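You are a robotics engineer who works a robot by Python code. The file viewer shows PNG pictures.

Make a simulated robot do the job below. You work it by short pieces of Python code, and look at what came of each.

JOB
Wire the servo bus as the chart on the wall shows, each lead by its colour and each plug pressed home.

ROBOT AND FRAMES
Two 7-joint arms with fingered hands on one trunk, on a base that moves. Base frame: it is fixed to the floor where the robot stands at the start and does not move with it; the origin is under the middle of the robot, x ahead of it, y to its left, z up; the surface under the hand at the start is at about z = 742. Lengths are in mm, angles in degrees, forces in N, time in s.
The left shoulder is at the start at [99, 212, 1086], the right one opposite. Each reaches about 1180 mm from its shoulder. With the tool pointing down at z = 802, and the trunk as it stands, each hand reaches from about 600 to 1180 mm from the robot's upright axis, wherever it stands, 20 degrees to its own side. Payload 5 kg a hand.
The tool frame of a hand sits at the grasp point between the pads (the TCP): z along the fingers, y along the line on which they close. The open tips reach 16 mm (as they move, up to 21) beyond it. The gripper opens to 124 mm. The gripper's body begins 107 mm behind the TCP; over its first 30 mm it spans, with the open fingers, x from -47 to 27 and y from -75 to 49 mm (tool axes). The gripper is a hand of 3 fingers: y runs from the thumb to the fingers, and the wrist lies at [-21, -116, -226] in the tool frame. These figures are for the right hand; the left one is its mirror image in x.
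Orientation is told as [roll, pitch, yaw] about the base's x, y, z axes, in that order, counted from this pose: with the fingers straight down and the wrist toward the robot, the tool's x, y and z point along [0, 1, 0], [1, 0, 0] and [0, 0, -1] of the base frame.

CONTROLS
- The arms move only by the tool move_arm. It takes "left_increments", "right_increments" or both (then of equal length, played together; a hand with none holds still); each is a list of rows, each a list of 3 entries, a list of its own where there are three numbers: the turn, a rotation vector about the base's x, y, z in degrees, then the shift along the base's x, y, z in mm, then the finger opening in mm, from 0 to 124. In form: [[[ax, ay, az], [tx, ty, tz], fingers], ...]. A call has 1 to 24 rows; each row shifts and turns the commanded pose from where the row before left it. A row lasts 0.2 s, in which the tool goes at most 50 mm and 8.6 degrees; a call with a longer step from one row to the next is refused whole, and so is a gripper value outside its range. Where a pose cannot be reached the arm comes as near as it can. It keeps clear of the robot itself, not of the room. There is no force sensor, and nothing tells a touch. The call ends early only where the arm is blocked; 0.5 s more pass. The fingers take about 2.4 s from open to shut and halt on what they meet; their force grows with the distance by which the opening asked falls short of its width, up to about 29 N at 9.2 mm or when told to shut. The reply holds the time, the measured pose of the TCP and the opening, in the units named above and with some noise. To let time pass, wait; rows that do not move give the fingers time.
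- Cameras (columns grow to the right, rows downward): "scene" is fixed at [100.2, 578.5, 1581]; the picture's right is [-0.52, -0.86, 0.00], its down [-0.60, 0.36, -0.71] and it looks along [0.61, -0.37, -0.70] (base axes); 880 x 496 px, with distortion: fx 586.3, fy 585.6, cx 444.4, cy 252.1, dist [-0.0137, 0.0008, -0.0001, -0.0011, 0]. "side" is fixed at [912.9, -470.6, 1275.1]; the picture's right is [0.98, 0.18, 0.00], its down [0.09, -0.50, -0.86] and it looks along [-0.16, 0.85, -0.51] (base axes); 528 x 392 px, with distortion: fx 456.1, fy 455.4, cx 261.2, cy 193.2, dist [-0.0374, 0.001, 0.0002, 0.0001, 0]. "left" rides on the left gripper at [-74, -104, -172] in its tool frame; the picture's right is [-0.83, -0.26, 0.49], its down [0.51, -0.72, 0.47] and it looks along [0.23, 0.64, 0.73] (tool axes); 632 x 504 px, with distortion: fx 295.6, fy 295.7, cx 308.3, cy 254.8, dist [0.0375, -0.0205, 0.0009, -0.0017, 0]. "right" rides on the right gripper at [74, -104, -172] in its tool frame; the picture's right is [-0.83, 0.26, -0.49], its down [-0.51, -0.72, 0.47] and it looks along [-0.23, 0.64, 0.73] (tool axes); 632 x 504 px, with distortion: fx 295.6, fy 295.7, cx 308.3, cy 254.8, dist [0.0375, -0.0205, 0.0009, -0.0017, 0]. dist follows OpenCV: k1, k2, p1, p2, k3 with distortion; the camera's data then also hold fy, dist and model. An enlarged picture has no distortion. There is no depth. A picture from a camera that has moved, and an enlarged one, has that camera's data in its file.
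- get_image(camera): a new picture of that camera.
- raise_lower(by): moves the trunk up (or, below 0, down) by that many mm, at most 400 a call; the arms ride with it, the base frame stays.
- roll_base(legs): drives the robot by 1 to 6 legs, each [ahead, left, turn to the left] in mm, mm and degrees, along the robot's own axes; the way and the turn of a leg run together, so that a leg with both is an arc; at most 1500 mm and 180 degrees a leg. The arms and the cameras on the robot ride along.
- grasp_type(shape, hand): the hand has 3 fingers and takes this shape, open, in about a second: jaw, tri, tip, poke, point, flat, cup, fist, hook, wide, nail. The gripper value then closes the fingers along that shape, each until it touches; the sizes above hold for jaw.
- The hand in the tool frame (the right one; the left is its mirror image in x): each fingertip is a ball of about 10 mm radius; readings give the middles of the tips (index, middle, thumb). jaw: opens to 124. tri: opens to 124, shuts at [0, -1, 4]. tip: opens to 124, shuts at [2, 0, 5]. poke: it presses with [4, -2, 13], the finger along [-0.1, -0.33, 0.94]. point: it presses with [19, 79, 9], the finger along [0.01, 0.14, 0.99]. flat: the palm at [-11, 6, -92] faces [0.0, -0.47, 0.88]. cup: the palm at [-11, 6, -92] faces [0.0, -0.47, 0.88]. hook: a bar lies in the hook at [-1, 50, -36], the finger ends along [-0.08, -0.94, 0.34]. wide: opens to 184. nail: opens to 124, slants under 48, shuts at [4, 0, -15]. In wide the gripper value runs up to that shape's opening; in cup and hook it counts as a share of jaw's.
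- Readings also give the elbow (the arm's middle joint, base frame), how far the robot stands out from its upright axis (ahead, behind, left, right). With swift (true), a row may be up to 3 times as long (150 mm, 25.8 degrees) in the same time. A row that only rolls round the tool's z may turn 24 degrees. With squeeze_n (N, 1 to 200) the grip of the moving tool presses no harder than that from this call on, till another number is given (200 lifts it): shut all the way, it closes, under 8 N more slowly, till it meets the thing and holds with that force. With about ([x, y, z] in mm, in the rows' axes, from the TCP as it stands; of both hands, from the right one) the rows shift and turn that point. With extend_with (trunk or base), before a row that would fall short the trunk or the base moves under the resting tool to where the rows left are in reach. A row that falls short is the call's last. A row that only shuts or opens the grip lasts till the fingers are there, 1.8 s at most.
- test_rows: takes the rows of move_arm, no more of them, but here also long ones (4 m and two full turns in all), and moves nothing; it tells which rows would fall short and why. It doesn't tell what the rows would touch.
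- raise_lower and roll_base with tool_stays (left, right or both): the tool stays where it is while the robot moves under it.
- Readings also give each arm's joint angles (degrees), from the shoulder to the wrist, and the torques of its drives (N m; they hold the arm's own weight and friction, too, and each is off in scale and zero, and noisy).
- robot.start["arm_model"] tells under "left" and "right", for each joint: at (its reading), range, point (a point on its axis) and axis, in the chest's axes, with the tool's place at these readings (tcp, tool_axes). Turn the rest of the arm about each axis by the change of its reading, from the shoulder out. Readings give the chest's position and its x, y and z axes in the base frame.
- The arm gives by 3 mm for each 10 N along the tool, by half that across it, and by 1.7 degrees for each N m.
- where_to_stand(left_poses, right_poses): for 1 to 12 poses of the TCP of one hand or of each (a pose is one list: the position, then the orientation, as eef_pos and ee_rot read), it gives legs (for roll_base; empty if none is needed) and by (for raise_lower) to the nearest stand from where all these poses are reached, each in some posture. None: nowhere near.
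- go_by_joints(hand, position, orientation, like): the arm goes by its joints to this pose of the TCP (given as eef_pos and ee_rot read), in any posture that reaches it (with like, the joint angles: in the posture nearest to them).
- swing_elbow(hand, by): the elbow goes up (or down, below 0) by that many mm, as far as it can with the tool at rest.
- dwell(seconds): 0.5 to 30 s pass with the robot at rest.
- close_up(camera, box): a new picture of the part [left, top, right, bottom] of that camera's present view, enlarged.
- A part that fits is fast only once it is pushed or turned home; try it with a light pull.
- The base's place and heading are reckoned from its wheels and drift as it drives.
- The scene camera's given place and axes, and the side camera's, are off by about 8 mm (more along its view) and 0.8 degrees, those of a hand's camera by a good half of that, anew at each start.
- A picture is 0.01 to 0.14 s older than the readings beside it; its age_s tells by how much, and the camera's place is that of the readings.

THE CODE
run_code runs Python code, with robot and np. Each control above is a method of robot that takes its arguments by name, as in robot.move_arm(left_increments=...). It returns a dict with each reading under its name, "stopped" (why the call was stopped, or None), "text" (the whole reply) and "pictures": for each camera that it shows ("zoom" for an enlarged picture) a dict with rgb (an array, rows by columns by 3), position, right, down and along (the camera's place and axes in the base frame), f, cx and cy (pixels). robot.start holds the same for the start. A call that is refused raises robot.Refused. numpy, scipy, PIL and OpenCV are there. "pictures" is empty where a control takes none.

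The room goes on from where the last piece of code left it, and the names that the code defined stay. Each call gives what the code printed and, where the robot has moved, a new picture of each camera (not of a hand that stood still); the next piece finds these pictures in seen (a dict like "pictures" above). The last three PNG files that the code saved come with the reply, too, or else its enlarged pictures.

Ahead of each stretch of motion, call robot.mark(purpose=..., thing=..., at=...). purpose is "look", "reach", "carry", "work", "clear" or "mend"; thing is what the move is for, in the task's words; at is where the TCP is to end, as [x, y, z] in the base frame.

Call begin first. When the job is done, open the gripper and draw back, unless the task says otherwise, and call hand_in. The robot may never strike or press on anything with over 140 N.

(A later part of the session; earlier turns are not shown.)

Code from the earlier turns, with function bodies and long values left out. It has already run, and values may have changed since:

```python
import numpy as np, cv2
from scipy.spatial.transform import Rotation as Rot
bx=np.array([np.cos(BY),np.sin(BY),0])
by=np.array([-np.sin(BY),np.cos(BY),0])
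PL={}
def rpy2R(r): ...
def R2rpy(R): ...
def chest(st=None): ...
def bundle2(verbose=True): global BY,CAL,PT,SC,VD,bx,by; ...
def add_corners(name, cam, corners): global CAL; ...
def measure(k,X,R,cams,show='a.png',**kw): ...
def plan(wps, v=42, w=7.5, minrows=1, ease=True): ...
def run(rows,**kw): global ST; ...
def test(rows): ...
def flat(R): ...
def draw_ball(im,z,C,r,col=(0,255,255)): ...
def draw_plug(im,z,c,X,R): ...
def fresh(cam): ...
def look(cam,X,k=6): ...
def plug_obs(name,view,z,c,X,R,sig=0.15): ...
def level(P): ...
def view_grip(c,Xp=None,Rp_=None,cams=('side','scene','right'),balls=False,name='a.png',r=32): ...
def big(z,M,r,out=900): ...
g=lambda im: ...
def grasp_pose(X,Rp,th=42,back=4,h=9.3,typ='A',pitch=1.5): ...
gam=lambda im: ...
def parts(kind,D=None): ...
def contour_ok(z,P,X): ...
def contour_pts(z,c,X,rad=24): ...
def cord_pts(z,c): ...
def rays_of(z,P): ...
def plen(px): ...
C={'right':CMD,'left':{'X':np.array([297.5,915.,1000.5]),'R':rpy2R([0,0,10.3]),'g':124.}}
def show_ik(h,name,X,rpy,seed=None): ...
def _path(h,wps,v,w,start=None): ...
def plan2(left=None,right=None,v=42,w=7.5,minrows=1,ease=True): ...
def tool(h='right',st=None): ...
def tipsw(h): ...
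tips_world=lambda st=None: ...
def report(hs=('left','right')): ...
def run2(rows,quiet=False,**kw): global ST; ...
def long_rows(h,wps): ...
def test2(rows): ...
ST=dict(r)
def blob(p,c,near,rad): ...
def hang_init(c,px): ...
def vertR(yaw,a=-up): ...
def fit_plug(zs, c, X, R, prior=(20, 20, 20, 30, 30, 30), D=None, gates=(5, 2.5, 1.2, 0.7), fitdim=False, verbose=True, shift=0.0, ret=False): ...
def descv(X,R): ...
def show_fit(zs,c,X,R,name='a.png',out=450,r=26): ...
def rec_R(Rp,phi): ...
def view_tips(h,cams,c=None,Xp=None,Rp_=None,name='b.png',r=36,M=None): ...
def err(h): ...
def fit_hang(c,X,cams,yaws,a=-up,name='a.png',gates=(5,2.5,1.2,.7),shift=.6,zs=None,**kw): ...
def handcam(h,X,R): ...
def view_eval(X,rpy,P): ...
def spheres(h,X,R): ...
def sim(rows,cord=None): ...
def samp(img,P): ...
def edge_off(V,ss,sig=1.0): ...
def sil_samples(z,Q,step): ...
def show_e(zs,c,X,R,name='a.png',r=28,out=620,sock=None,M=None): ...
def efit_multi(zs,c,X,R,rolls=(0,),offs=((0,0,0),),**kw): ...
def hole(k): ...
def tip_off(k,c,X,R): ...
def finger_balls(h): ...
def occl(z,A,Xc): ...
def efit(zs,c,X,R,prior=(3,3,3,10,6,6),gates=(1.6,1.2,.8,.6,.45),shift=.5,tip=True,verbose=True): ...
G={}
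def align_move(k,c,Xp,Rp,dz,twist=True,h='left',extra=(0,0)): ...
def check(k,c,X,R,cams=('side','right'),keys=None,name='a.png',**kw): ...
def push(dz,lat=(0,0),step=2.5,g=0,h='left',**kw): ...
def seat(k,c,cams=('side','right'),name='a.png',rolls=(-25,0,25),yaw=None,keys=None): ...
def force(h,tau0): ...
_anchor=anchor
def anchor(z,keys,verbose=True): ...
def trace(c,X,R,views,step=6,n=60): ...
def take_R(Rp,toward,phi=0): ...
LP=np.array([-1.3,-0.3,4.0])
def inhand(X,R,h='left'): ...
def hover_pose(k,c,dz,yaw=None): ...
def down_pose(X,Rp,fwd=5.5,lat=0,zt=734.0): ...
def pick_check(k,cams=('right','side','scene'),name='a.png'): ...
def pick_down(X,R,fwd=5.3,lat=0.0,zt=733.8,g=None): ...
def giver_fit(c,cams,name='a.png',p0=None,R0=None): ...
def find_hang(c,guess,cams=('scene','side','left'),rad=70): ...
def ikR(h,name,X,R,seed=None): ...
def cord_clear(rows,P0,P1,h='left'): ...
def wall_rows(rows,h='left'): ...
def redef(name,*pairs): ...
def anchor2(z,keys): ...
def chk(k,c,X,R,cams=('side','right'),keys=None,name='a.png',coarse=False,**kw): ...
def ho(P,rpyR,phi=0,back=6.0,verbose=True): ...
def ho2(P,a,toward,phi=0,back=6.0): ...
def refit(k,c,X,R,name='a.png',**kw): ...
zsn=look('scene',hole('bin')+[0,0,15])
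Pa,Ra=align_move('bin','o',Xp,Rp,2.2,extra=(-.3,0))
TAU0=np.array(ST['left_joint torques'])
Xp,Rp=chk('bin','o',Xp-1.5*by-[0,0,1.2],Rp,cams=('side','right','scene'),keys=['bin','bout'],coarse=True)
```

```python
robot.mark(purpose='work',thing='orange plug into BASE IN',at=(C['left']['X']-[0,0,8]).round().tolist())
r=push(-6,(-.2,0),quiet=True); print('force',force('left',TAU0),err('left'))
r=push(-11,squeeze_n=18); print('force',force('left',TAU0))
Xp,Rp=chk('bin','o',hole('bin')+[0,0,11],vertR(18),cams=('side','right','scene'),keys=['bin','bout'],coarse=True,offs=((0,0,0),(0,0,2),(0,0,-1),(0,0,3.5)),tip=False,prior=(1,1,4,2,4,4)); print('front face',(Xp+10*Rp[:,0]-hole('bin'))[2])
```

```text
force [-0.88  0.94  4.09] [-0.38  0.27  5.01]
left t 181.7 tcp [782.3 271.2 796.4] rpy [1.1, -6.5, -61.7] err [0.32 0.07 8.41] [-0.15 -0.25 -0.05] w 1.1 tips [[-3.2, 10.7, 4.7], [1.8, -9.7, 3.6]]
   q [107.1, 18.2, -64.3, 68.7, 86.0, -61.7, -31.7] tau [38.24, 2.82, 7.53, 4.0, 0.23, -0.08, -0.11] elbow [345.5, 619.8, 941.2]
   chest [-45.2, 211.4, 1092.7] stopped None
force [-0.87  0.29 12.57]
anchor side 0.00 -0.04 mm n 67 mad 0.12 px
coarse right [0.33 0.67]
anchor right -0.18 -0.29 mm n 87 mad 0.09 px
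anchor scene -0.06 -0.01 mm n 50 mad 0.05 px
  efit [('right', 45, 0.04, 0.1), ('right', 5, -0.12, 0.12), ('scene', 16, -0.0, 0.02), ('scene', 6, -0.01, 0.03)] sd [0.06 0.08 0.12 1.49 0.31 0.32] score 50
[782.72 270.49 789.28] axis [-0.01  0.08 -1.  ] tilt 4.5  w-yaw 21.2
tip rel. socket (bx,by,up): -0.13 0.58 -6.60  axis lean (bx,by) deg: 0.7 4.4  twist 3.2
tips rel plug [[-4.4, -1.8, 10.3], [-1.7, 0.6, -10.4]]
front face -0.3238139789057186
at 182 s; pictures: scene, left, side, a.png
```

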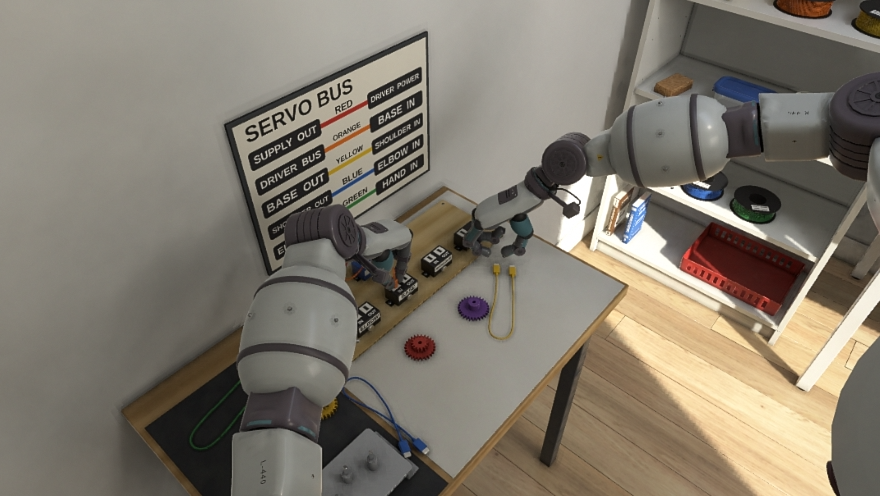

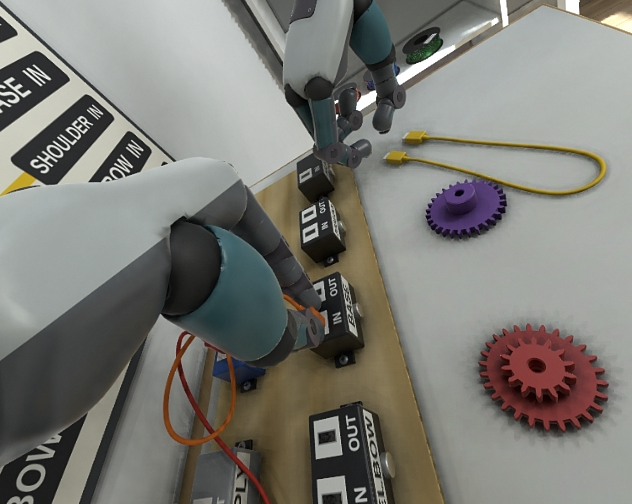

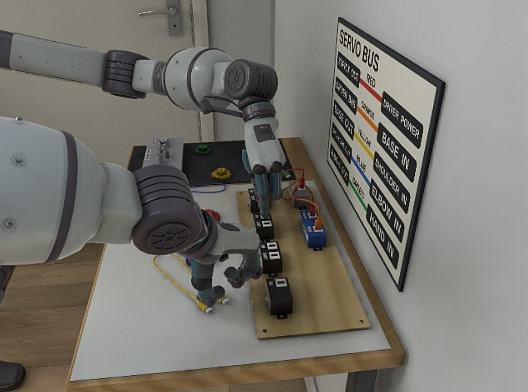

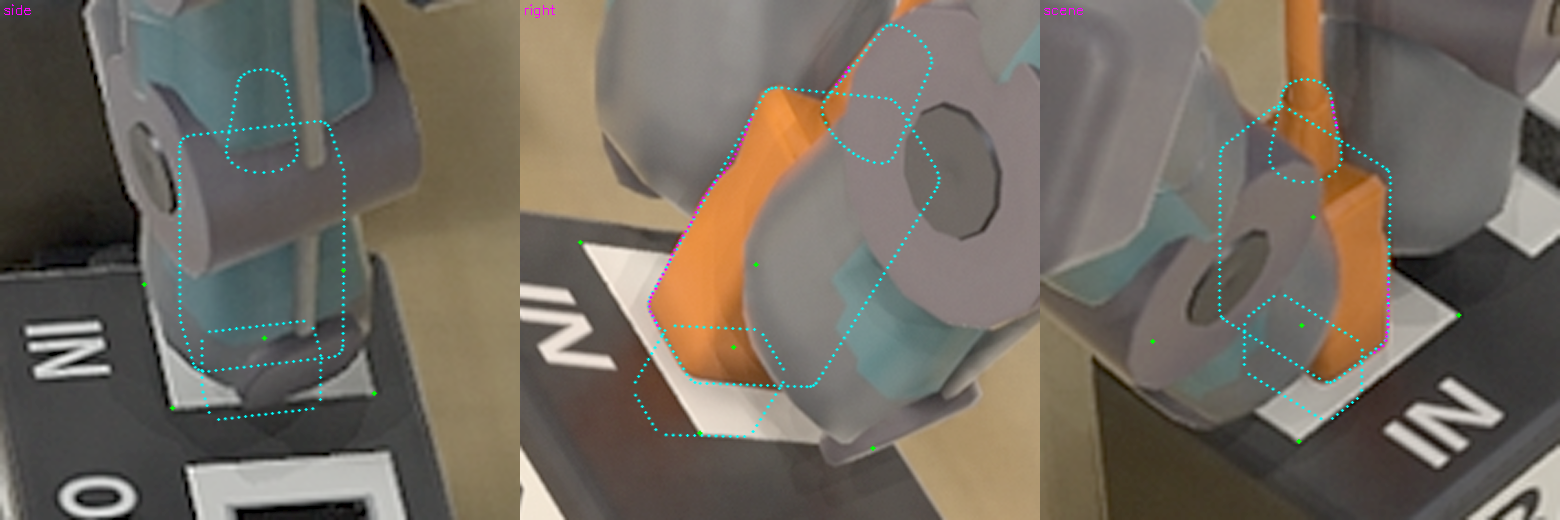

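```python
rows={'left':[[[0,0,0],[0,0,-1],0]]+[[[0,0,0],[0,0,4],0]]*3}
r=run2(rows); print('force',force('left',TAU0))
Xp,Rp=chk('bin','o',hole('bin')+[0,0,10.2],vertR(18),cams=('right','scene'),keys=['bin','bout'],coarse=True,offs=((0,0,0),(0,0,1)),tip=False,prior=(1,1,4,2,4,4)); print('front face',(Xp+10*Rp[:,0]-hole('bin'))[2])
Xy,Ry_,zs=pick_check('y1',cams=('right','left','scene'),name='b.png')
```

```text
left t 182.8 tcp [782.2 270.8 798.4] rpy [1.0, -6.1, -61.7] err [ 0.22 -0.33 -0.59] [ 0.16  0.02 -0.06] w 1.1 tips [[-4.0, 10.4, 5.4], [1.8, -10.5, 3.0]]
   q [107.3, 18.2, -64.2, 68.8, 86.0, -62.2, -31.5] tau [49.32, -0.15, 15.89, 6.18, 1.23, 1.57, -0.07] elbow [351.2, 621.1, 943.2]
   chest [-43.8, 210.8, 1092.4] stopped None
force [-1.79  0.25 -1.26]
coarse right [-0.67  0.67]
anchor right 0.92 0.71 mm n 87 mad 0.15 px
anchor scene -0.06 -0.01 mm n 54 mad 0.04 px
  efit [('right', 35, 0.01, 0.03), ('right', 8, 0.0, 0.01), ('scene', 19, -0.01, 0.01), ('scene', 5, -0.0, 0.04)] sd [0.06 0.08 0.12 1.52 0.32 0.3 ] score 63
[782.79 270.61 789.17] axis [-0.01  0.05 -1.  ] tilt 3.2  w-yaw 16.1
tip rel. socket (bx,by,up): -0.06 0.32 -6.73  axis lean (bx,by) deg: 0.6 3.1  twist -1.8
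tips rel plug [[-5.5, -2.0, 10.9], [-4.6, -0.8, -10.9]]
front face -0.44258985320732336
  efit [('right', 107, 0.0, 0.04), ('right', 46, -0.0, 0.04), ('right', 24, 0.01, 0.03), ('left', 11, 0.01, 0.04), ('left', 28, 0.07, 0.18), ('scene', 103, 0.1, 0.11), ('scene', 31, 0.46, 0.46), ('scene', 8, 0.1, 0.11)] sd [0.26 0.22 0.33 0.45 0.25 0.13] score 233
[747.31  60.67 745.3 ] axis [ 0.83 -0.55 -0.  ] tilt 89.7  w-yaw 56.6
[747.31  60.67 745.3 ] head -33.4 pitch -0.3 roll -1.8 [array([-0.49,  0.96,  0.16]), array([-0.4 , -0.18, -0.2 ]), array([-0.,  0., -0.])]
at 183 s; pictures: scene, side, a.png, b.png
```

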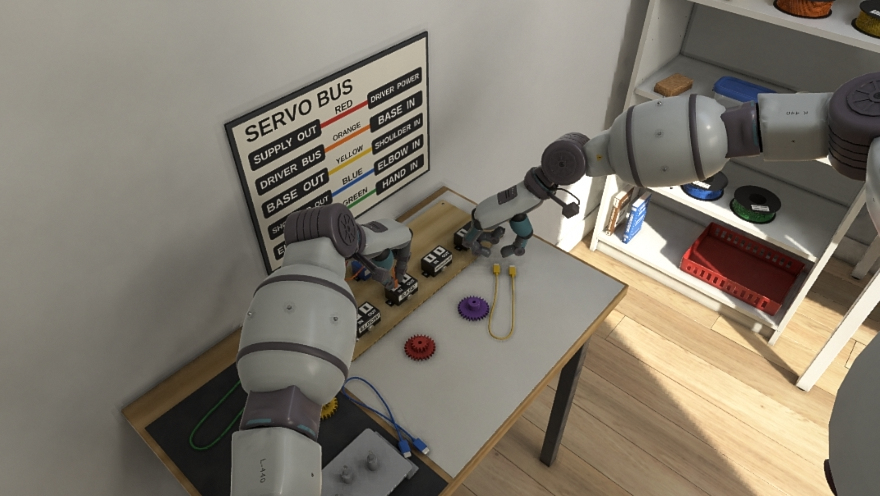

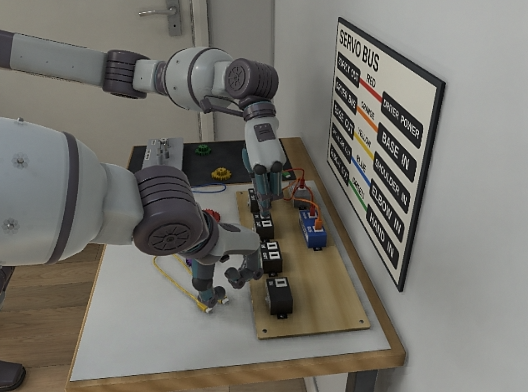

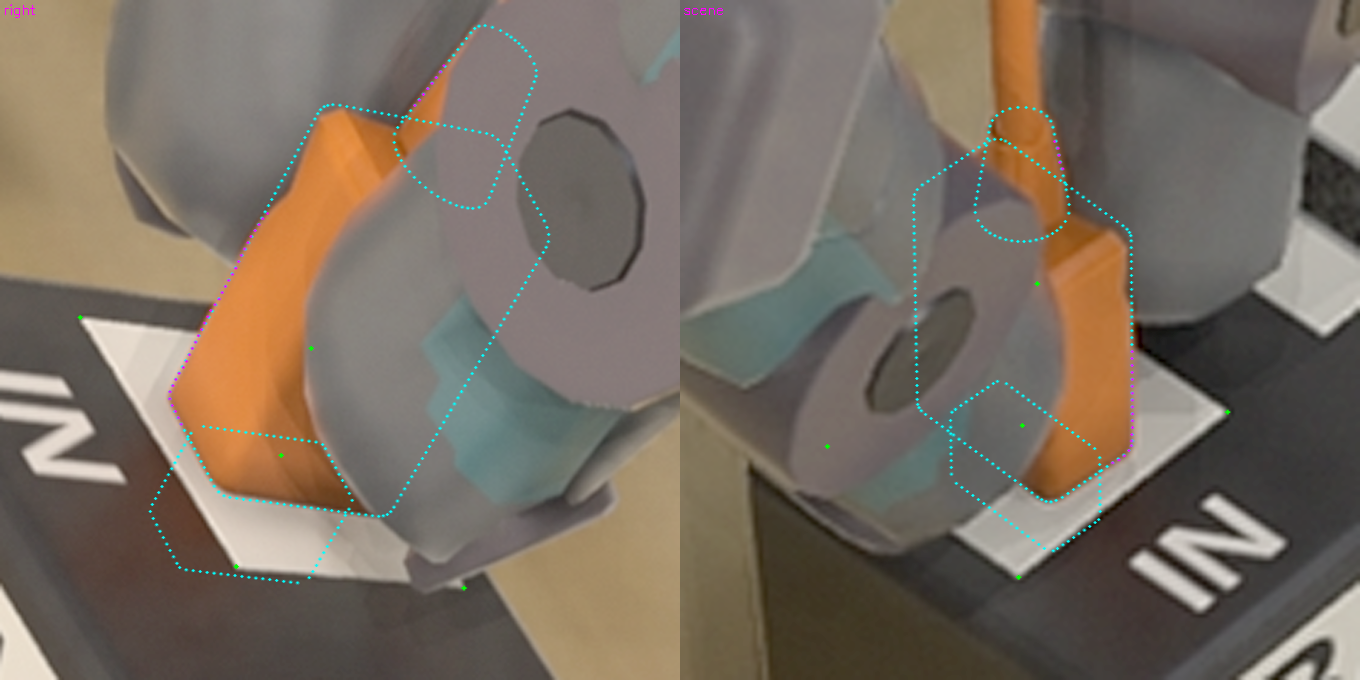

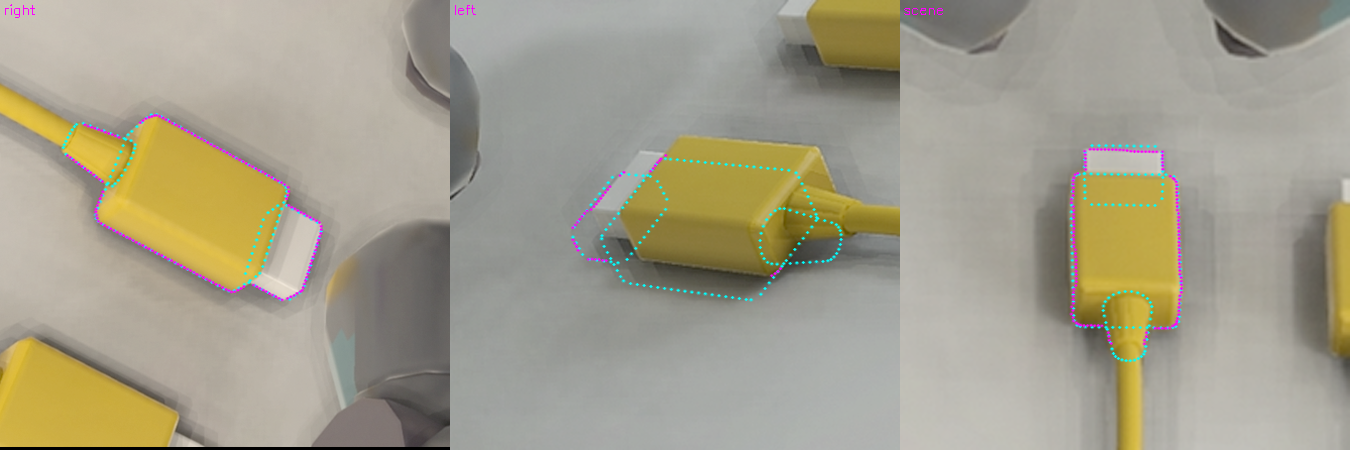

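```python
X,R=PL['y1']; F=flat(R); X=X+.5*F[:,0]
T=tipsw('right'); m=((T[0]+T[2])/2-X)@F; c=C['right']; print(m)
Xn=c['X']+(3.8-m[0])*F[:,0]+(0.8-m[1])*F[:,1]; Xn[2]=733.8
robot.mark(purpose='clear',thing='orange plug in BASE IN',at=(C['left']['X']+[0,0,40]).round().tolist())
run2({'left':[[[0,0,0],[0,0,-1],0],[[0,0,0],[0,0,0],18]]},quiet=True)
L0,LR0=C['left']['X'].copy(),C['left']['R'].copy()
rows=plan2(left=[(L0+[0,0,26]-6*bx,LR0,19,2),(L0+[0,0,70]-50*bx,LR0,24),(np.array([645,262,925.]),rpy2R([-25,0,-30]),32)],
           right=[(Xn+12*F[:,0]+[0,0,9],c['R'],17,3),(Xn+5*F[:,0]+[0,0,6],c['R'],17,1.5),(Xn+[0,0,4.5],c['R'],17,1.5),(Xn,c['R'],17,2)])
sim(rows)
robot.mark(purpose='reach',thing='plug of the yellow lead',at=Xn.round().tolist())
r=run2(rows); print('tips rel plug',(tipsw('right')[[0,2]]-X)@F)
view_tips('right',('right','left','scene','side'),'y',X,R,r=40)
```

```text
[16.71  1.45 30.84]
11 rows; hands apart [124, 126, 127, 124, 134, 144, 155, 167, 178, 185, 188] 
 wall min 105 lowest 738 cord span [0, 0, 0, 0, 0, 0, 0, 0, 0, 0, 0]
left t 186.8 tcp [645.4 262.  926.9] rpy [-24.9, -0.1, -30.2] err [0.4 0.  1.9] [ 0.04 -0.14 -0.2 ] w 31.3 tips [[-0.7, 26.0, 5.0], [0.1, -25.8, 4.7]]
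   q [108.9, 30.4, -60.4, 96.0, 84.0, -68.5, 27.0] tau [43.09, 1.67, 15.27, 3.33, 0.59, 1.5, -0.06] elbow [303.2, 707.6, 970.8]
right t 186.8 tcp [754.7  58.1 736.4] rpy [-0.1, -0.2, 56.4] err [0.97 1.15 2.6 ] [ 0.11 -0.19 -0.11] w 17.2 tips [[4.0, 18.6, -14.3], [3.4, -19.4, -16.1]]
   q [143.2, 50.6, -130.7, 88.2, -57.8, 28.6, 150.4] tau [26.87, -4.37, 16.96, -1.05, 0.36, -0.46, 0.37] elbow [384.2, -282.5, 1152.7]
   chest [-42.9, 210.8, 1092.6] stopped None
tips rel plug [[  5.37  20.21   3.29]
 [  5.89 -17.8    4.96]]
at 187 s; pictures: scene, right, left, side, b.png
```

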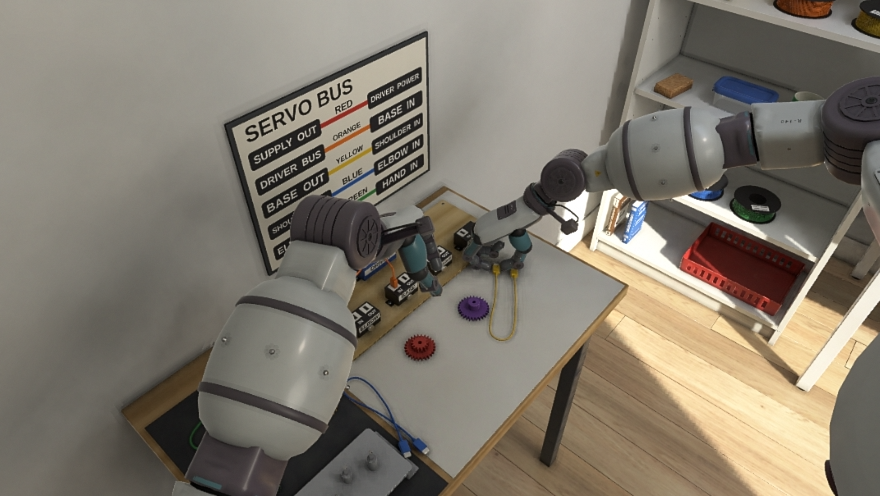

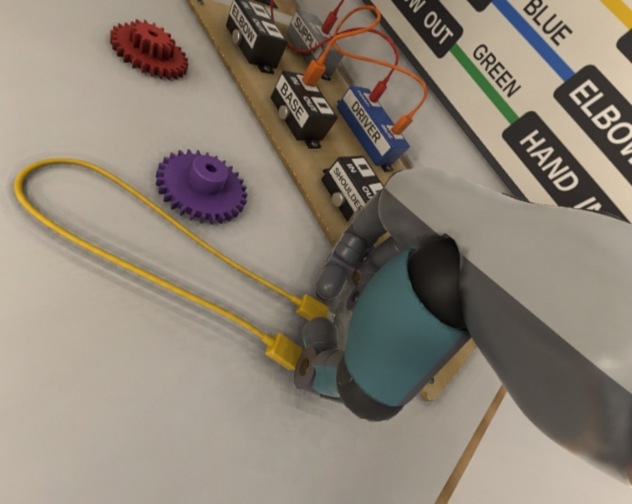

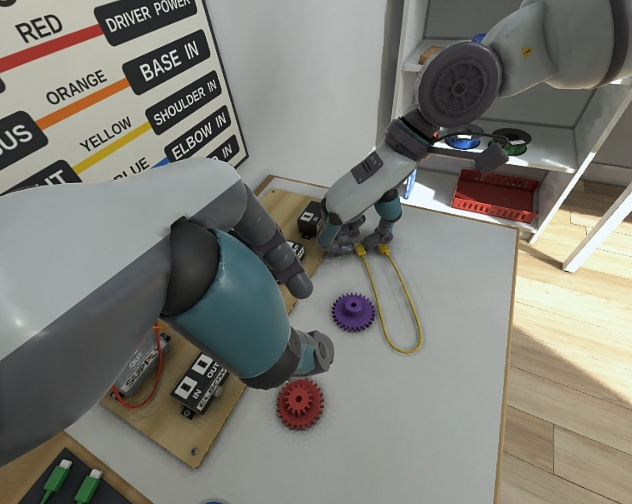

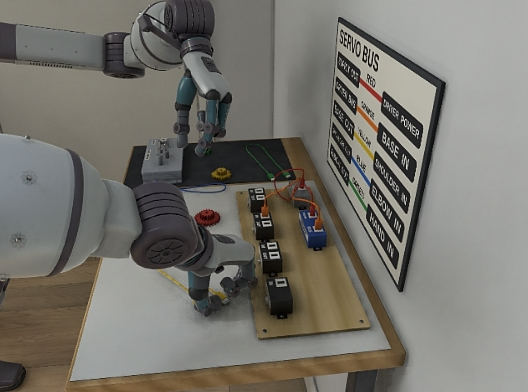

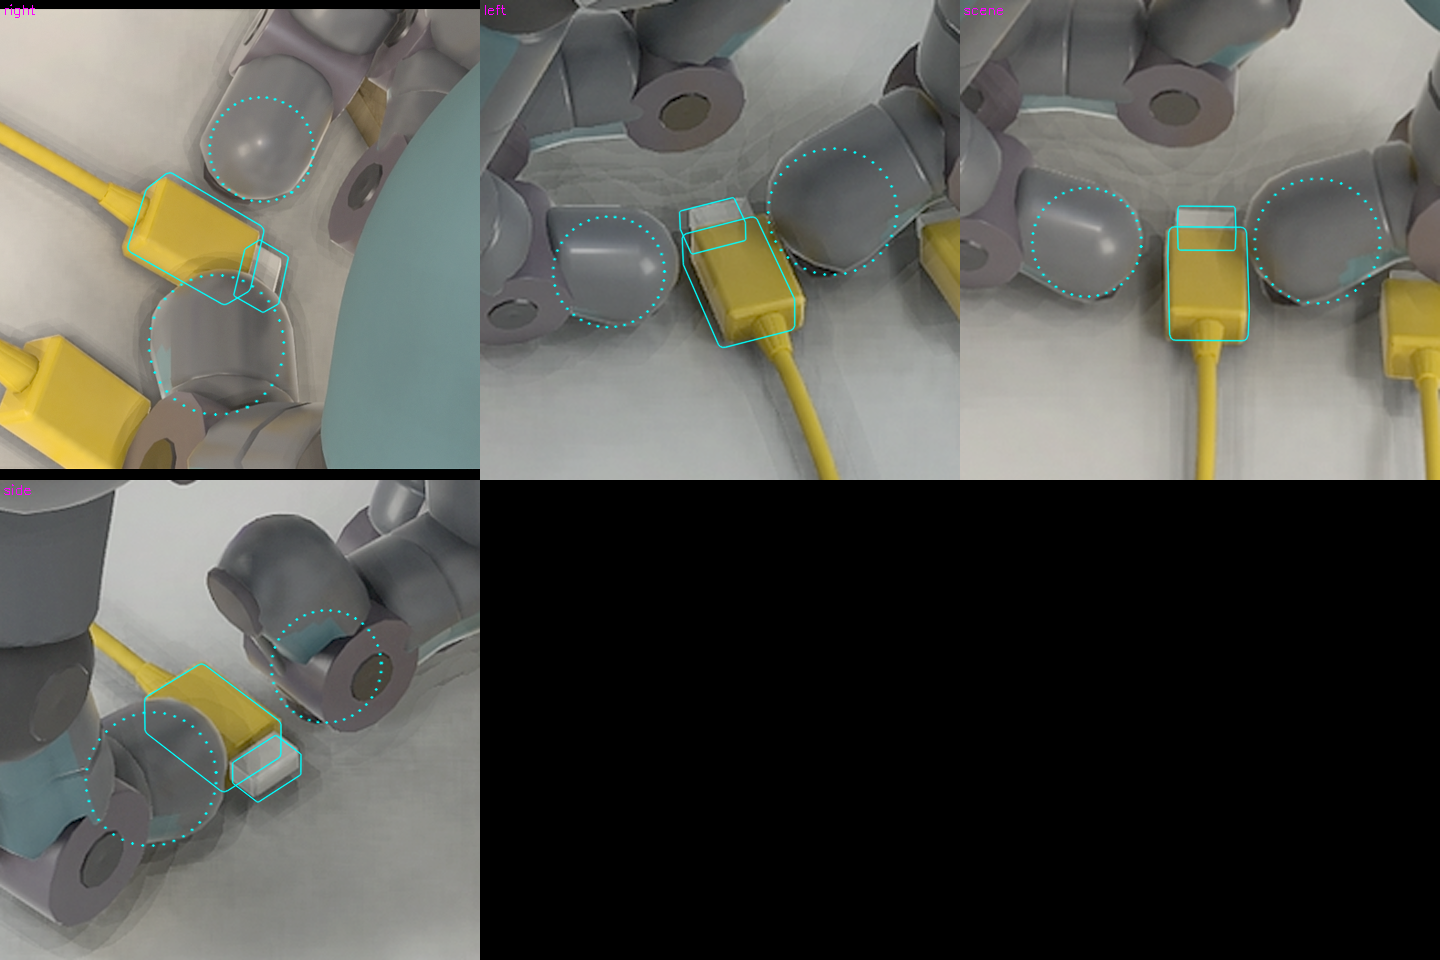

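```python
d=(-2.8*F[:,0]-.6*F[:,1]).tolist()
robot.mark(purpose='reach',thing='plug of the yellow lead',at=(C['right']['X']+d).round().tolist())
r=run2({'right':[[[0,0,0],d,17],[[0,0,0],[0,0,0],0]]},squeeze_n=5); print('tips rel plug',(tipsw('right')[[0,2]]-X)@F)
robot.mark(purpose='carry',thing='yellow lead',at=(C['right']['X']+[0,0,24]).round().tolist())
r=run2({'right':[[[0,0,0],[0,0,8],0]]*3})
Xg,Rg=giver_fit('y',('scene','left','right'),p0=np.array([8.,-1,-9]))
```

```text
right t 188.1 tcp [751.8  60.3 735.3] rpy [0.0, -0.2, 56.4] err [0.74 2.31 1.5 ] [ 0.17 -0.11 -0.11] w 10.4 tips [[5.7, 13.1, -14.6], [2.8, -14.9, -17.5]]
   q [143.5, 50.7, -131.1, 88.8, -58.2, 28.3, 151.0] tau [26.68, -2.85, 17.09, 0.66, 0.26, -0.29, 0.06] elbow [383.3, -286.2, 1154.9]
   chest [-42.8, 210.7, 1092.6] stopped None
tips rel plug [[  0.05  14.94   2.48]
 [  2.9  -13.07   5.28]]
right t 189.2 tcp [752.7  58.7 757.9] rpy [-0.1, 0.1, 56.4] err [1.64 0.71 0.1 ] [-0.14 -0.03 -0.11] w 8.7 tips [[6.1, 13.1, -15.6], [2.8, -14.9, -17.5]]
   q [145.5, 51.0, -131.2, 89.5, -58.4, 29.9, 151.9] tau [28.81, -4.35, 20.18, -1.92, 0.76, -0.77, 0.42] elbow [381.3, -287.9, 1163.6]
   chest [-42.5, 210.6, 1092.6] stopped None
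  efit [('scene', 54, 0.02, 0.06), ('scene', 17, 0.06, 0.06), ('scene', 7, 0.09, 0.09), ('left', 35, -0.01, 0.04), ('left', 22, 0.05, 0.12), ('left', 12, -0.07, 0.07), ('right', 47, 0.02, 0.05), ('right', 11, 0.03, 0.24), ('right', 21, 0.02, 0.08)] sd [0.5  0.4  0.64 0.55 0.25 0.19] score 165
[747.88  61.15 764.41] axis [ 0.85 -0.52 -0.01] tilt 89.5  w-yaw 58.4
in tool [ 5.36 -0.64 -6.52] [-1.    0.04  0.01] [0.04 1.   0.03] balls [[ -0.35  13.51   9.44]
 [  1.94 -14.63  10.62]]
at 189 s; pictures: scene, right, side, a.png
```

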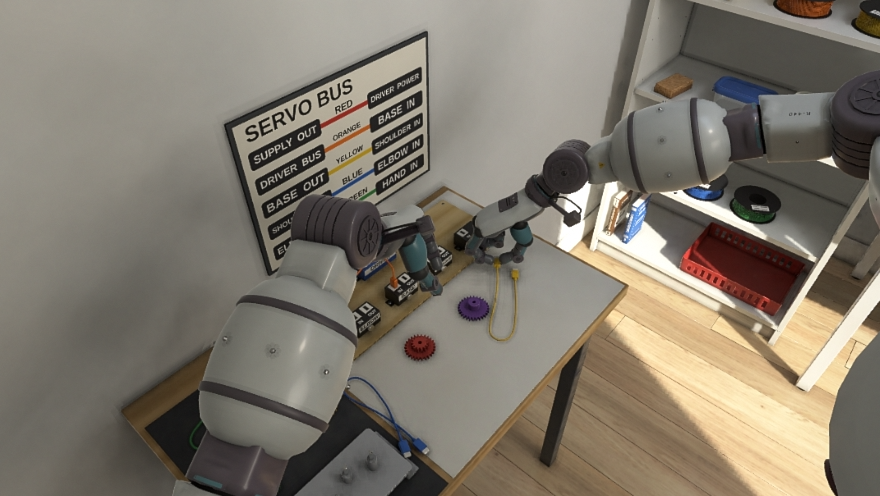

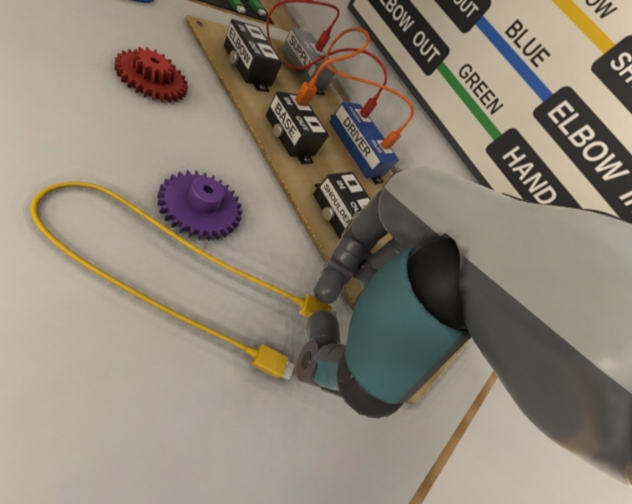

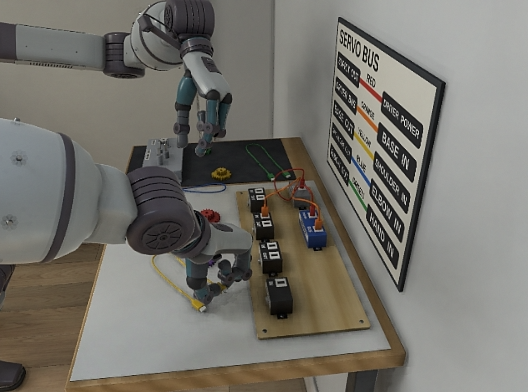

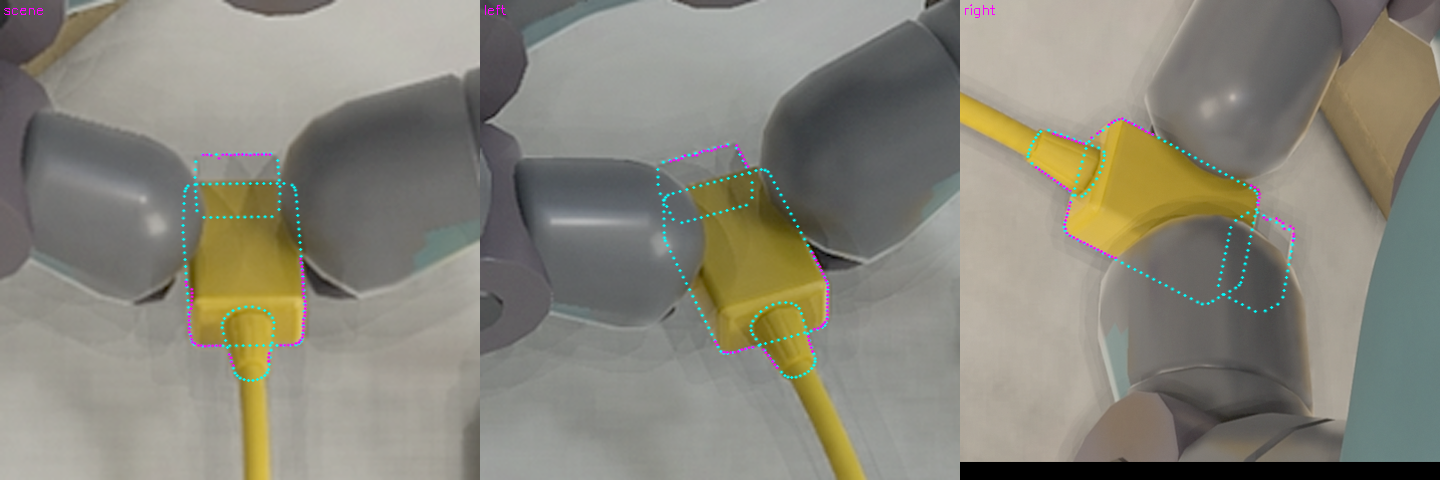

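```python
ch=chest()
for rp in((0,0,56),(0,-20,56),(0,-35,60),(0,-50,60)): show_ik('right',str(rp),(700,85,1165),rp)
rows=plan2(right=[(np.array([735,62,850.]),rpy2R([0,0,56]),0),(np.array([708,70,1040.]),rpy2R([0,-12,56]),0),(np.array([700,85,1168.]),rpy2R([0,-32,58]),0)],v=40)
sim(rows); test2(rows)
```

```text
right (0, 0, 56) err 0.2 margin 1 [157.  53. -96.  88. -67.  72. 171.] elbow [ 346. -302. 1236.] wrist [ 653.  -23. 1391.]
right (0, -20, 56) err 0.1 margin 1 [143.  63. -80.  98. -70.  57. 171.] elbow [ 317. -356. 1157.] wrist [ 614.  -81. 1337.]
right (0, -35, 60) err 0.1 margin 14 [136.  69. -77. 101. -60.  41. 158.] elbow [ 289. -384. 1123.] wrist [ 606. -120. 1283.]
right (0, -50, 60) err 0.1 margin 35 [133.  73. -80. 105. -39.  24. 137.] elbow [ 259. -405. 1106.] wrist [ 595. -140. 1221.]
13 rows; hands apart [167, 153, 144, 139, 137, 138, 142, 153, 167, 184, 205, 221, 228] 
 wall min 206 lowest 778 cord span [0, 0, 0, 0, 0, 0, 0, 0, 0, 0, 0, 0, 0]
every row is in reach
right fingertips at the last pose, as now bent (base frame): [[697.0, 92.0, 1187.0], [691.0, 46.0, 1224.0], [686.0, 69.0, 1174.0]]
at 189 s; pictures: scene, side
```

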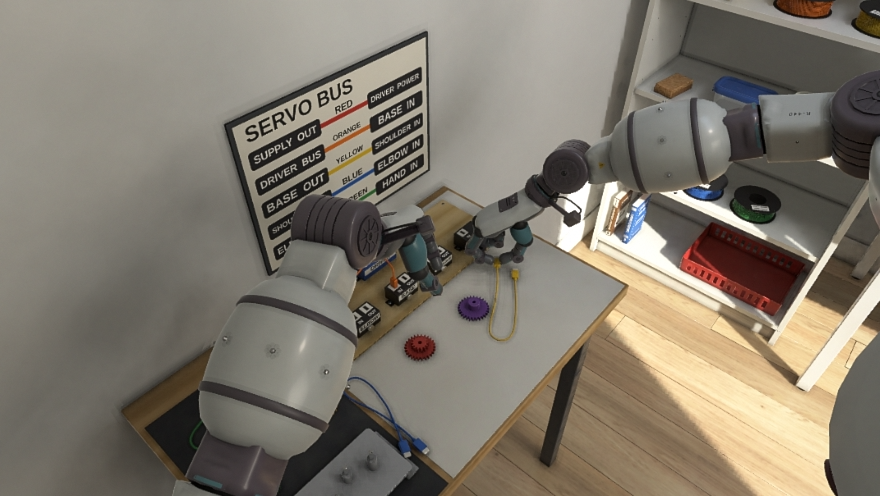

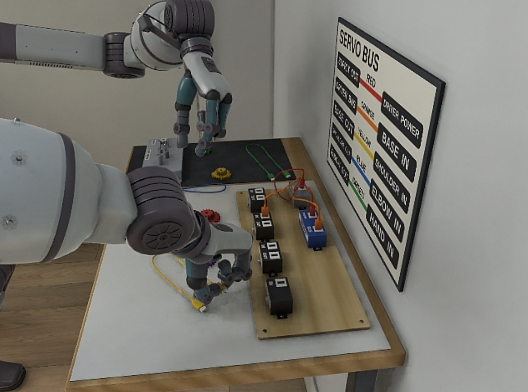

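```python
rows=plan2(right=[(np.array([738,58,850.]),rpy2R([0,0,54]),0),(np.array([715,62,1040.]),rpy2R([0,-14,50]),0),(np.array([708,74,1168.]),rpy2R([0,-35,48]),0,5)],v=40)
robot.mark(purpose='carry',thing='yellow lead',at=[708,74,1168])
r=run2(rows)
r=robot.dwell(seconds=2.5); ST=dict(r)
Xh=find_hang('y',np.array([690,95,850.]))
```

```text
right t 192.7 tcp [ 707.3   73.8 1165.8] rpy [0.4, -34.9, 48.5] err [-0.7 -0.2 -2.2] [0.14 0.31 0.73] w 8.3 tips [[6.1, 13.1, -15.6], [2.8, -14.9, -17.5]]
   q [169.0, 68.6, -117.2, 105.7, -64.5, 26.9, 172.1] tau [21.82, -14.85, 21.52, -2.24, 0.31, -1.46, 0.48] elbow [244.6, -392.5, 1207.9]
   chest [-43.1, 210.8, 1093.6] stopped None
found [676.62 118.75 831.31] [2.1 0.3 2.1]
at 196 s; pictures: scene, right, side
```

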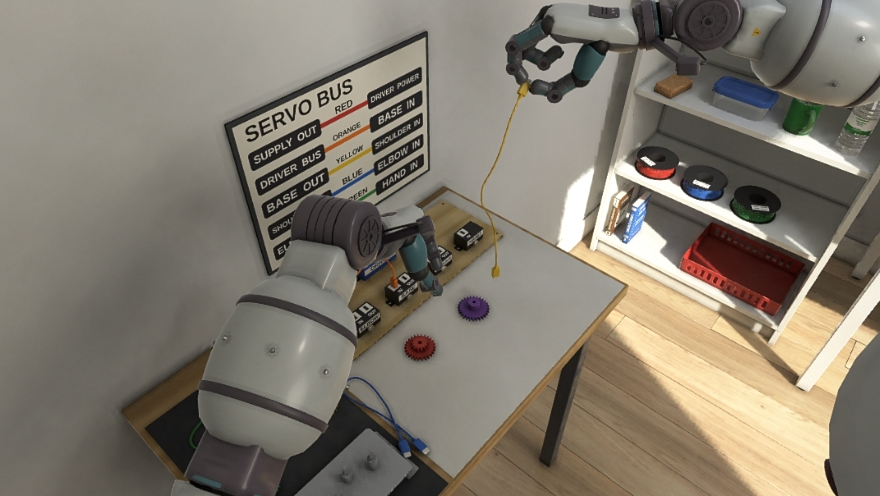

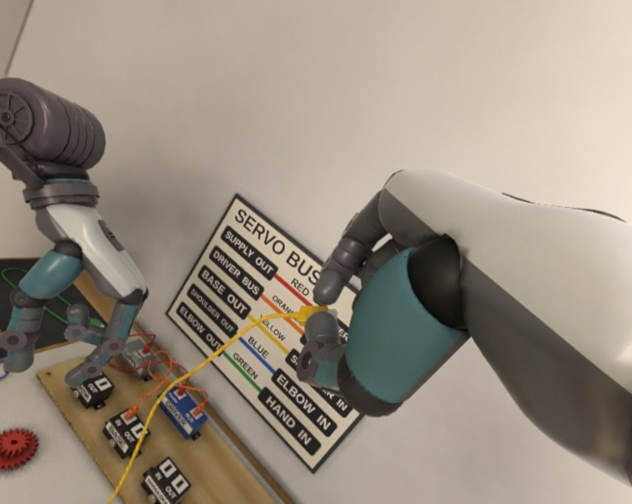

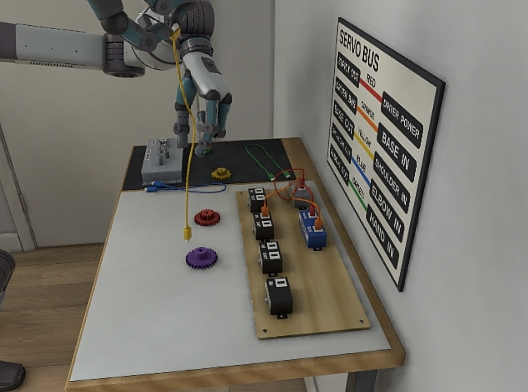

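```python
Xh=find_hang('y',Xh)
Xo,Ro,zs=fit_hang('y',Xh-[0,0,3],('scene','side','left'),yaws=range(-180,0,20))
def giver_search(c,cams,name='b.png',hinges=(0,20,40,60,80),fwds=(1,5)):
    Xt,Rt=tool('right'); N=np.array([4.4,-.8,-7]); zs=[look(k,Xt+Rt@N) for k in cams]
    for z in zs: z['fb']=finger_balls('right')
    best=None
    for hg in hinges:
        R0=Rt@Rot.from_euler('y',-hg,degrees=True).as_matrix()@np.diag([-1.,1,-1])
        for fw in fwds:
            t=efit(zs,c,Xt+Rt@N-fw*R0[:,0],R0,verbose=False,shift=1.2,gates=(3,2,1.2,.8,.6),prior=(3,3,3,10,15,10))
            if best is None or t[2]>best[2]: best=t
    X,R=efit_multi(zs,c,best[0],best[1],shift=1.2); G['gp']=Rt.T@(X-Xt); G['gR']=Rt.T@R
    print('in tool',G['gp'],G['gR'].T.round(2).tolist(),'balls',((tipsw('right')[[0,2]]-X)@R).round(1).tolist()); show_e(zs,c,X,R,out=480,name=name); return X,R
Xg,Rg=giver_search('y',('scene','side','right'))
```

```text
found [681.3  112.64 830.78] [1.1 1.3 0.2]
  n [73, 132, 139] rms [0.12 0.05 0.09]  shift [-0.03 -0.01 -0.03  0.01  0.36 -0.92]
[680.36 113.19 829.15] axis [-0.   -0.03 -1.  ] tilt 1.9  w-yaw -98.3
  efit [('scene', 56, 0.08, 0.09), ('scene', 19, -0.03, 0.08), ('scene', 22, 0.11, 0.11), ('side', 24, 0.07, 0.12), ('side', 19, 0.08, 0.08), ('right', 55, 0.04, 0.05), ('right', 31, 0.15, 0.2), ('right', 21, 0.09, 0.09)] sd [0.1  0.13 0.07 0.78 0.25 0.12] score 152
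[ 704.03   75.89 1166.3 ] axis [ 0.35 -0.7   0.62] tilt 128.4  w-yaw 62.5
in tool [ 3.57 -0.38 -0.73] [[-0.72, 0.11, -0.68], [0.19, 0.98, -0.04], [0.67, -0.16, -0.73]] balls [[9.9, 14.3, 10.4], [9.5, -14.0, 13.5]]
at 197 s; pictures: a.png, b.png
```

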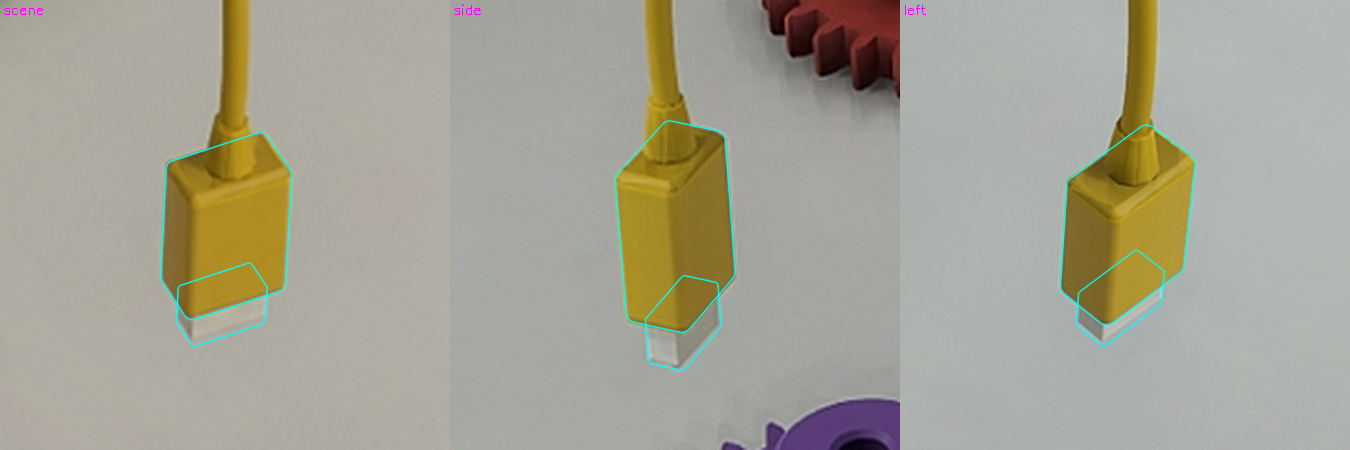

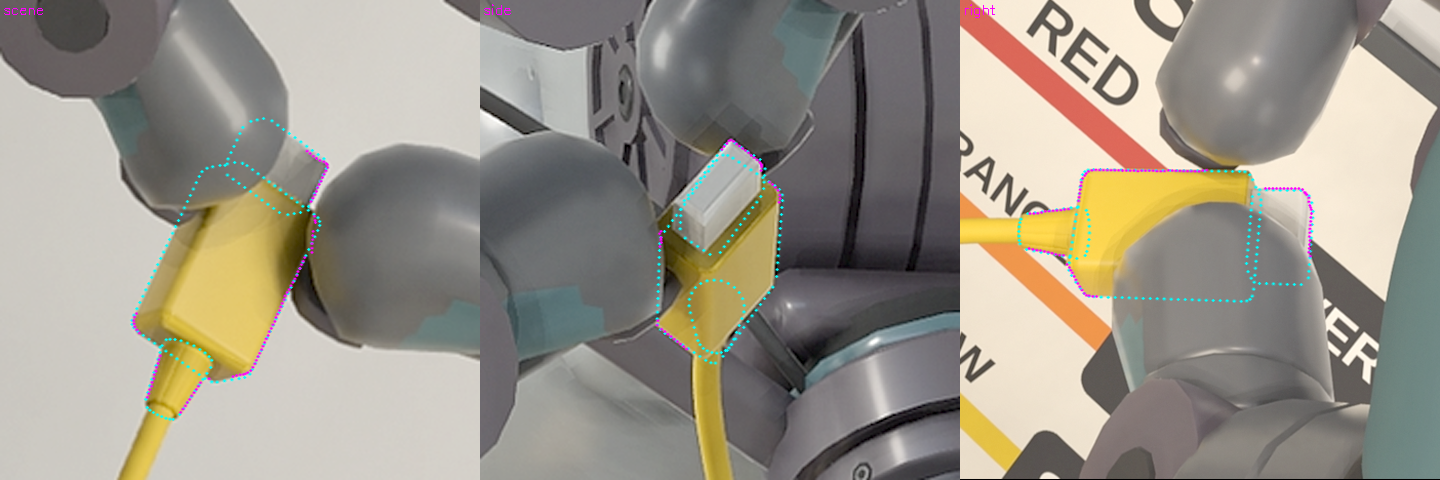

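```python
ch=chest()
for phi in(20,25):
    Rl=rec_R(Ro,phi); P=Xo-7*Ro[:,0]-Rl@LP; print(phi,P,R2rpy(Rl)); ikR('left','B',P,Rl); A,ra=spheres('left',P,Rl); print('wall',986-(A@bx+ra).max())
l=np.cross(-Ro[:,0],Ro[:,1]); Rl=rec_R(Ro,22); Pl=Xo-7*Ro[:,0]-Rl@LP
wp=[(np.array([700,195,900.]),rpy2R([-22,0,-70]),32),(Pl+38*l+[0,0,22]-14*Ro[:,1],Rl,32),(Pl+18*l+[0,0,7],Rl,31,2),(Pl,Rl,28,3)]
rows=plan2(left=wp); sim(rows); test2(rows)
X3,R3,zs3=fit_hang('y',Xo,('scene','side'),yaws=(-98,),name='c.png')
```

```text
20 [682.92 112.86 839.47] [-19.99  -1.89 -98.25]
left B err 0.0 margin 18 [116.  -5. -69.  41. 110. -94. -55.] elbow [ 409.  432. 1008.] wrist [ 797.  220. 1040.]
wall 98.35656111080596
25 [683.2  112.81 839.23] [-24.99  -1.89 -98.25]
left B err 0.1 margin 13 [117.  -9. -68.  32. 111. -99. -57.] elbow [ 410.  398. 1017.] wrist [ 814.  217. 1031.]
wall 82.53201008710857
17 rows; hands apart [233, 224, 215, 207, 197, 189, 183, 178, 171, 166, 165, 160, 157, 156, 155, 155, 155] 
 wall min 54 lowest 843 cord span [0, 0, 0, 0, 0, 0, 0, 0, 0, 0, 0, 0, 0, 0, 0, 0, 0]
left hand would fall short: row 11 (row 11: the arm is stretched; short by 6.0 mm and 2.0 degrees; another posture of the arm reaches the last pose; with extend_with the robot looks for a place from which the rows are in reach)
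left fingertips at the last pose, as now bent (base frame): [[676.0, 87.0, 837.0], [716.0, 113.0, 887.0], [685.0, 138.0, 836.0]]
  n [76, 131] rms [0.1  0.04]  shift [-0.02 -0.01 -0.02  0.01]
[680.39 113.23 829.02] axis [-0.   -0.02 -1.  ] tilt 1.4  w-yaw -98.7
at 197 s; pictures: scene, side, c.png
```

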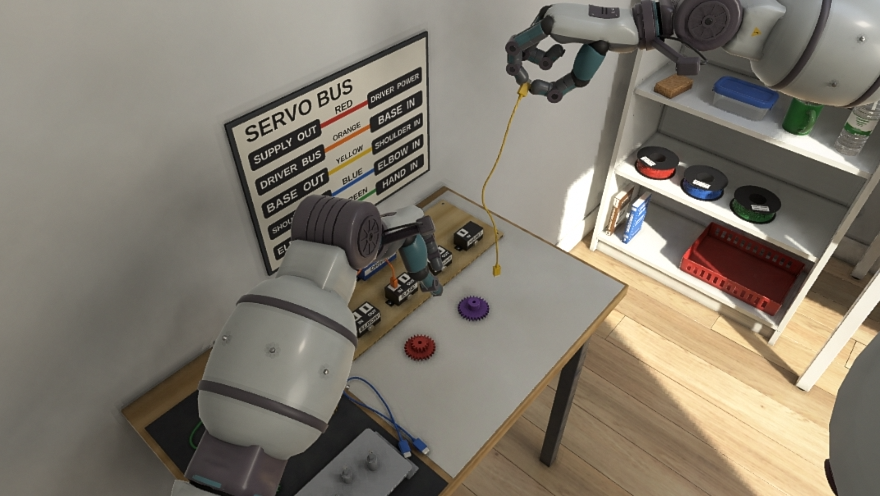

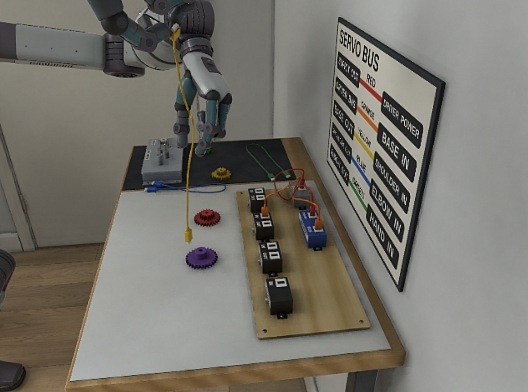

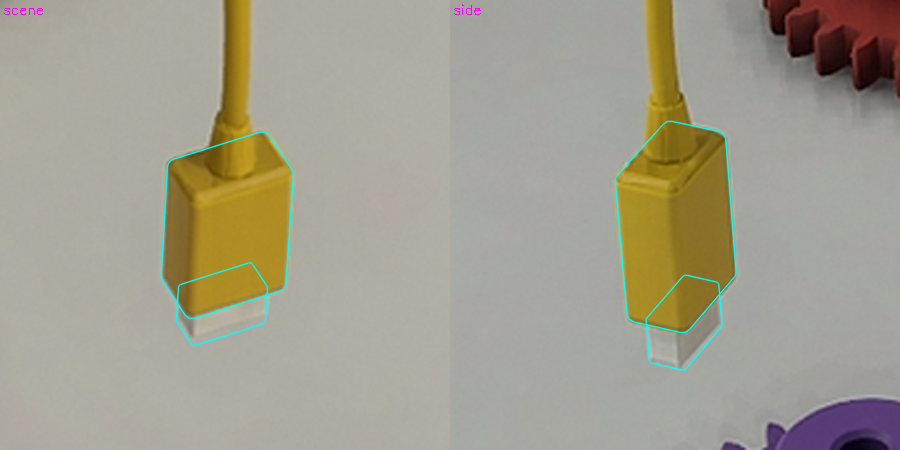

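```python
rows=plan2(right=[(np.array([682,135,1185.]),rpy2R([0,-45,-3]),0,9)],left=[(np.array([645,268,900.]),rpy2R([-26,0,22]),32)],w=6.5)
sim(rows); 
robot.mark(purpose='carry',thing='yellow lead to the left hand',at=[682,135,1185])
r=run2(rows)
r=robot.dwell(seconds=3); ST=dict(r)
Xh=find_hang('y',np.array([695,180,846.]))
```

```text
11 rows; hands apart [238, 240, 233, 216, 198, 173, 151, 133, 120, 105, 96] 
 wall min 214 lowest 904 cord span [0, 0, 0, 0, 0, 0, 0, 0, 0, 0, 0]
left t 197.5 tcp [645.8 262.2 925. ] rpy [-24.9, 0.0, -27.7] err [ 0.8 -5.8 25. ] [  1.13  -0.06 -49.7 ] w 31.5 tips [[-0.7, 26.0, 5.0], [0.1, -25.8, 4.7]]
   q [109.1, 31.0, -61.2, 97.2, 82.2, -67.5, 30.5] tau [41.63, 4.0, 15.93, 3.72, 0.52, 1.57, -0.14] elbow [301.6, 712.6, 970.2]
right t 197.5 tcp [ 707.    74.2 1166. ] rpy [0.4, -35.0, 48.7] err [ 25.  -60.8 -19. ] [-3.73  9.66 51.82] w 6.8 tips [[6.1, 13.1, -15.6], [3.0, -15.2, -16.5]]
   q [169.0, 68.6, -117.2, 105.7, -64.4, 26.9, 172.1] tau [20.88, -13.2, 22.59, -2.98, 0.19, -1.58, 0.17] elbow [244.6, -392.5, 1207.9]
   chest [-43.4, 211.0, 1093.6] stopped None
found [672.81 159.69 896.82] [37.2 57.2 20.4]
at 201 s; pictures: scene, side
```

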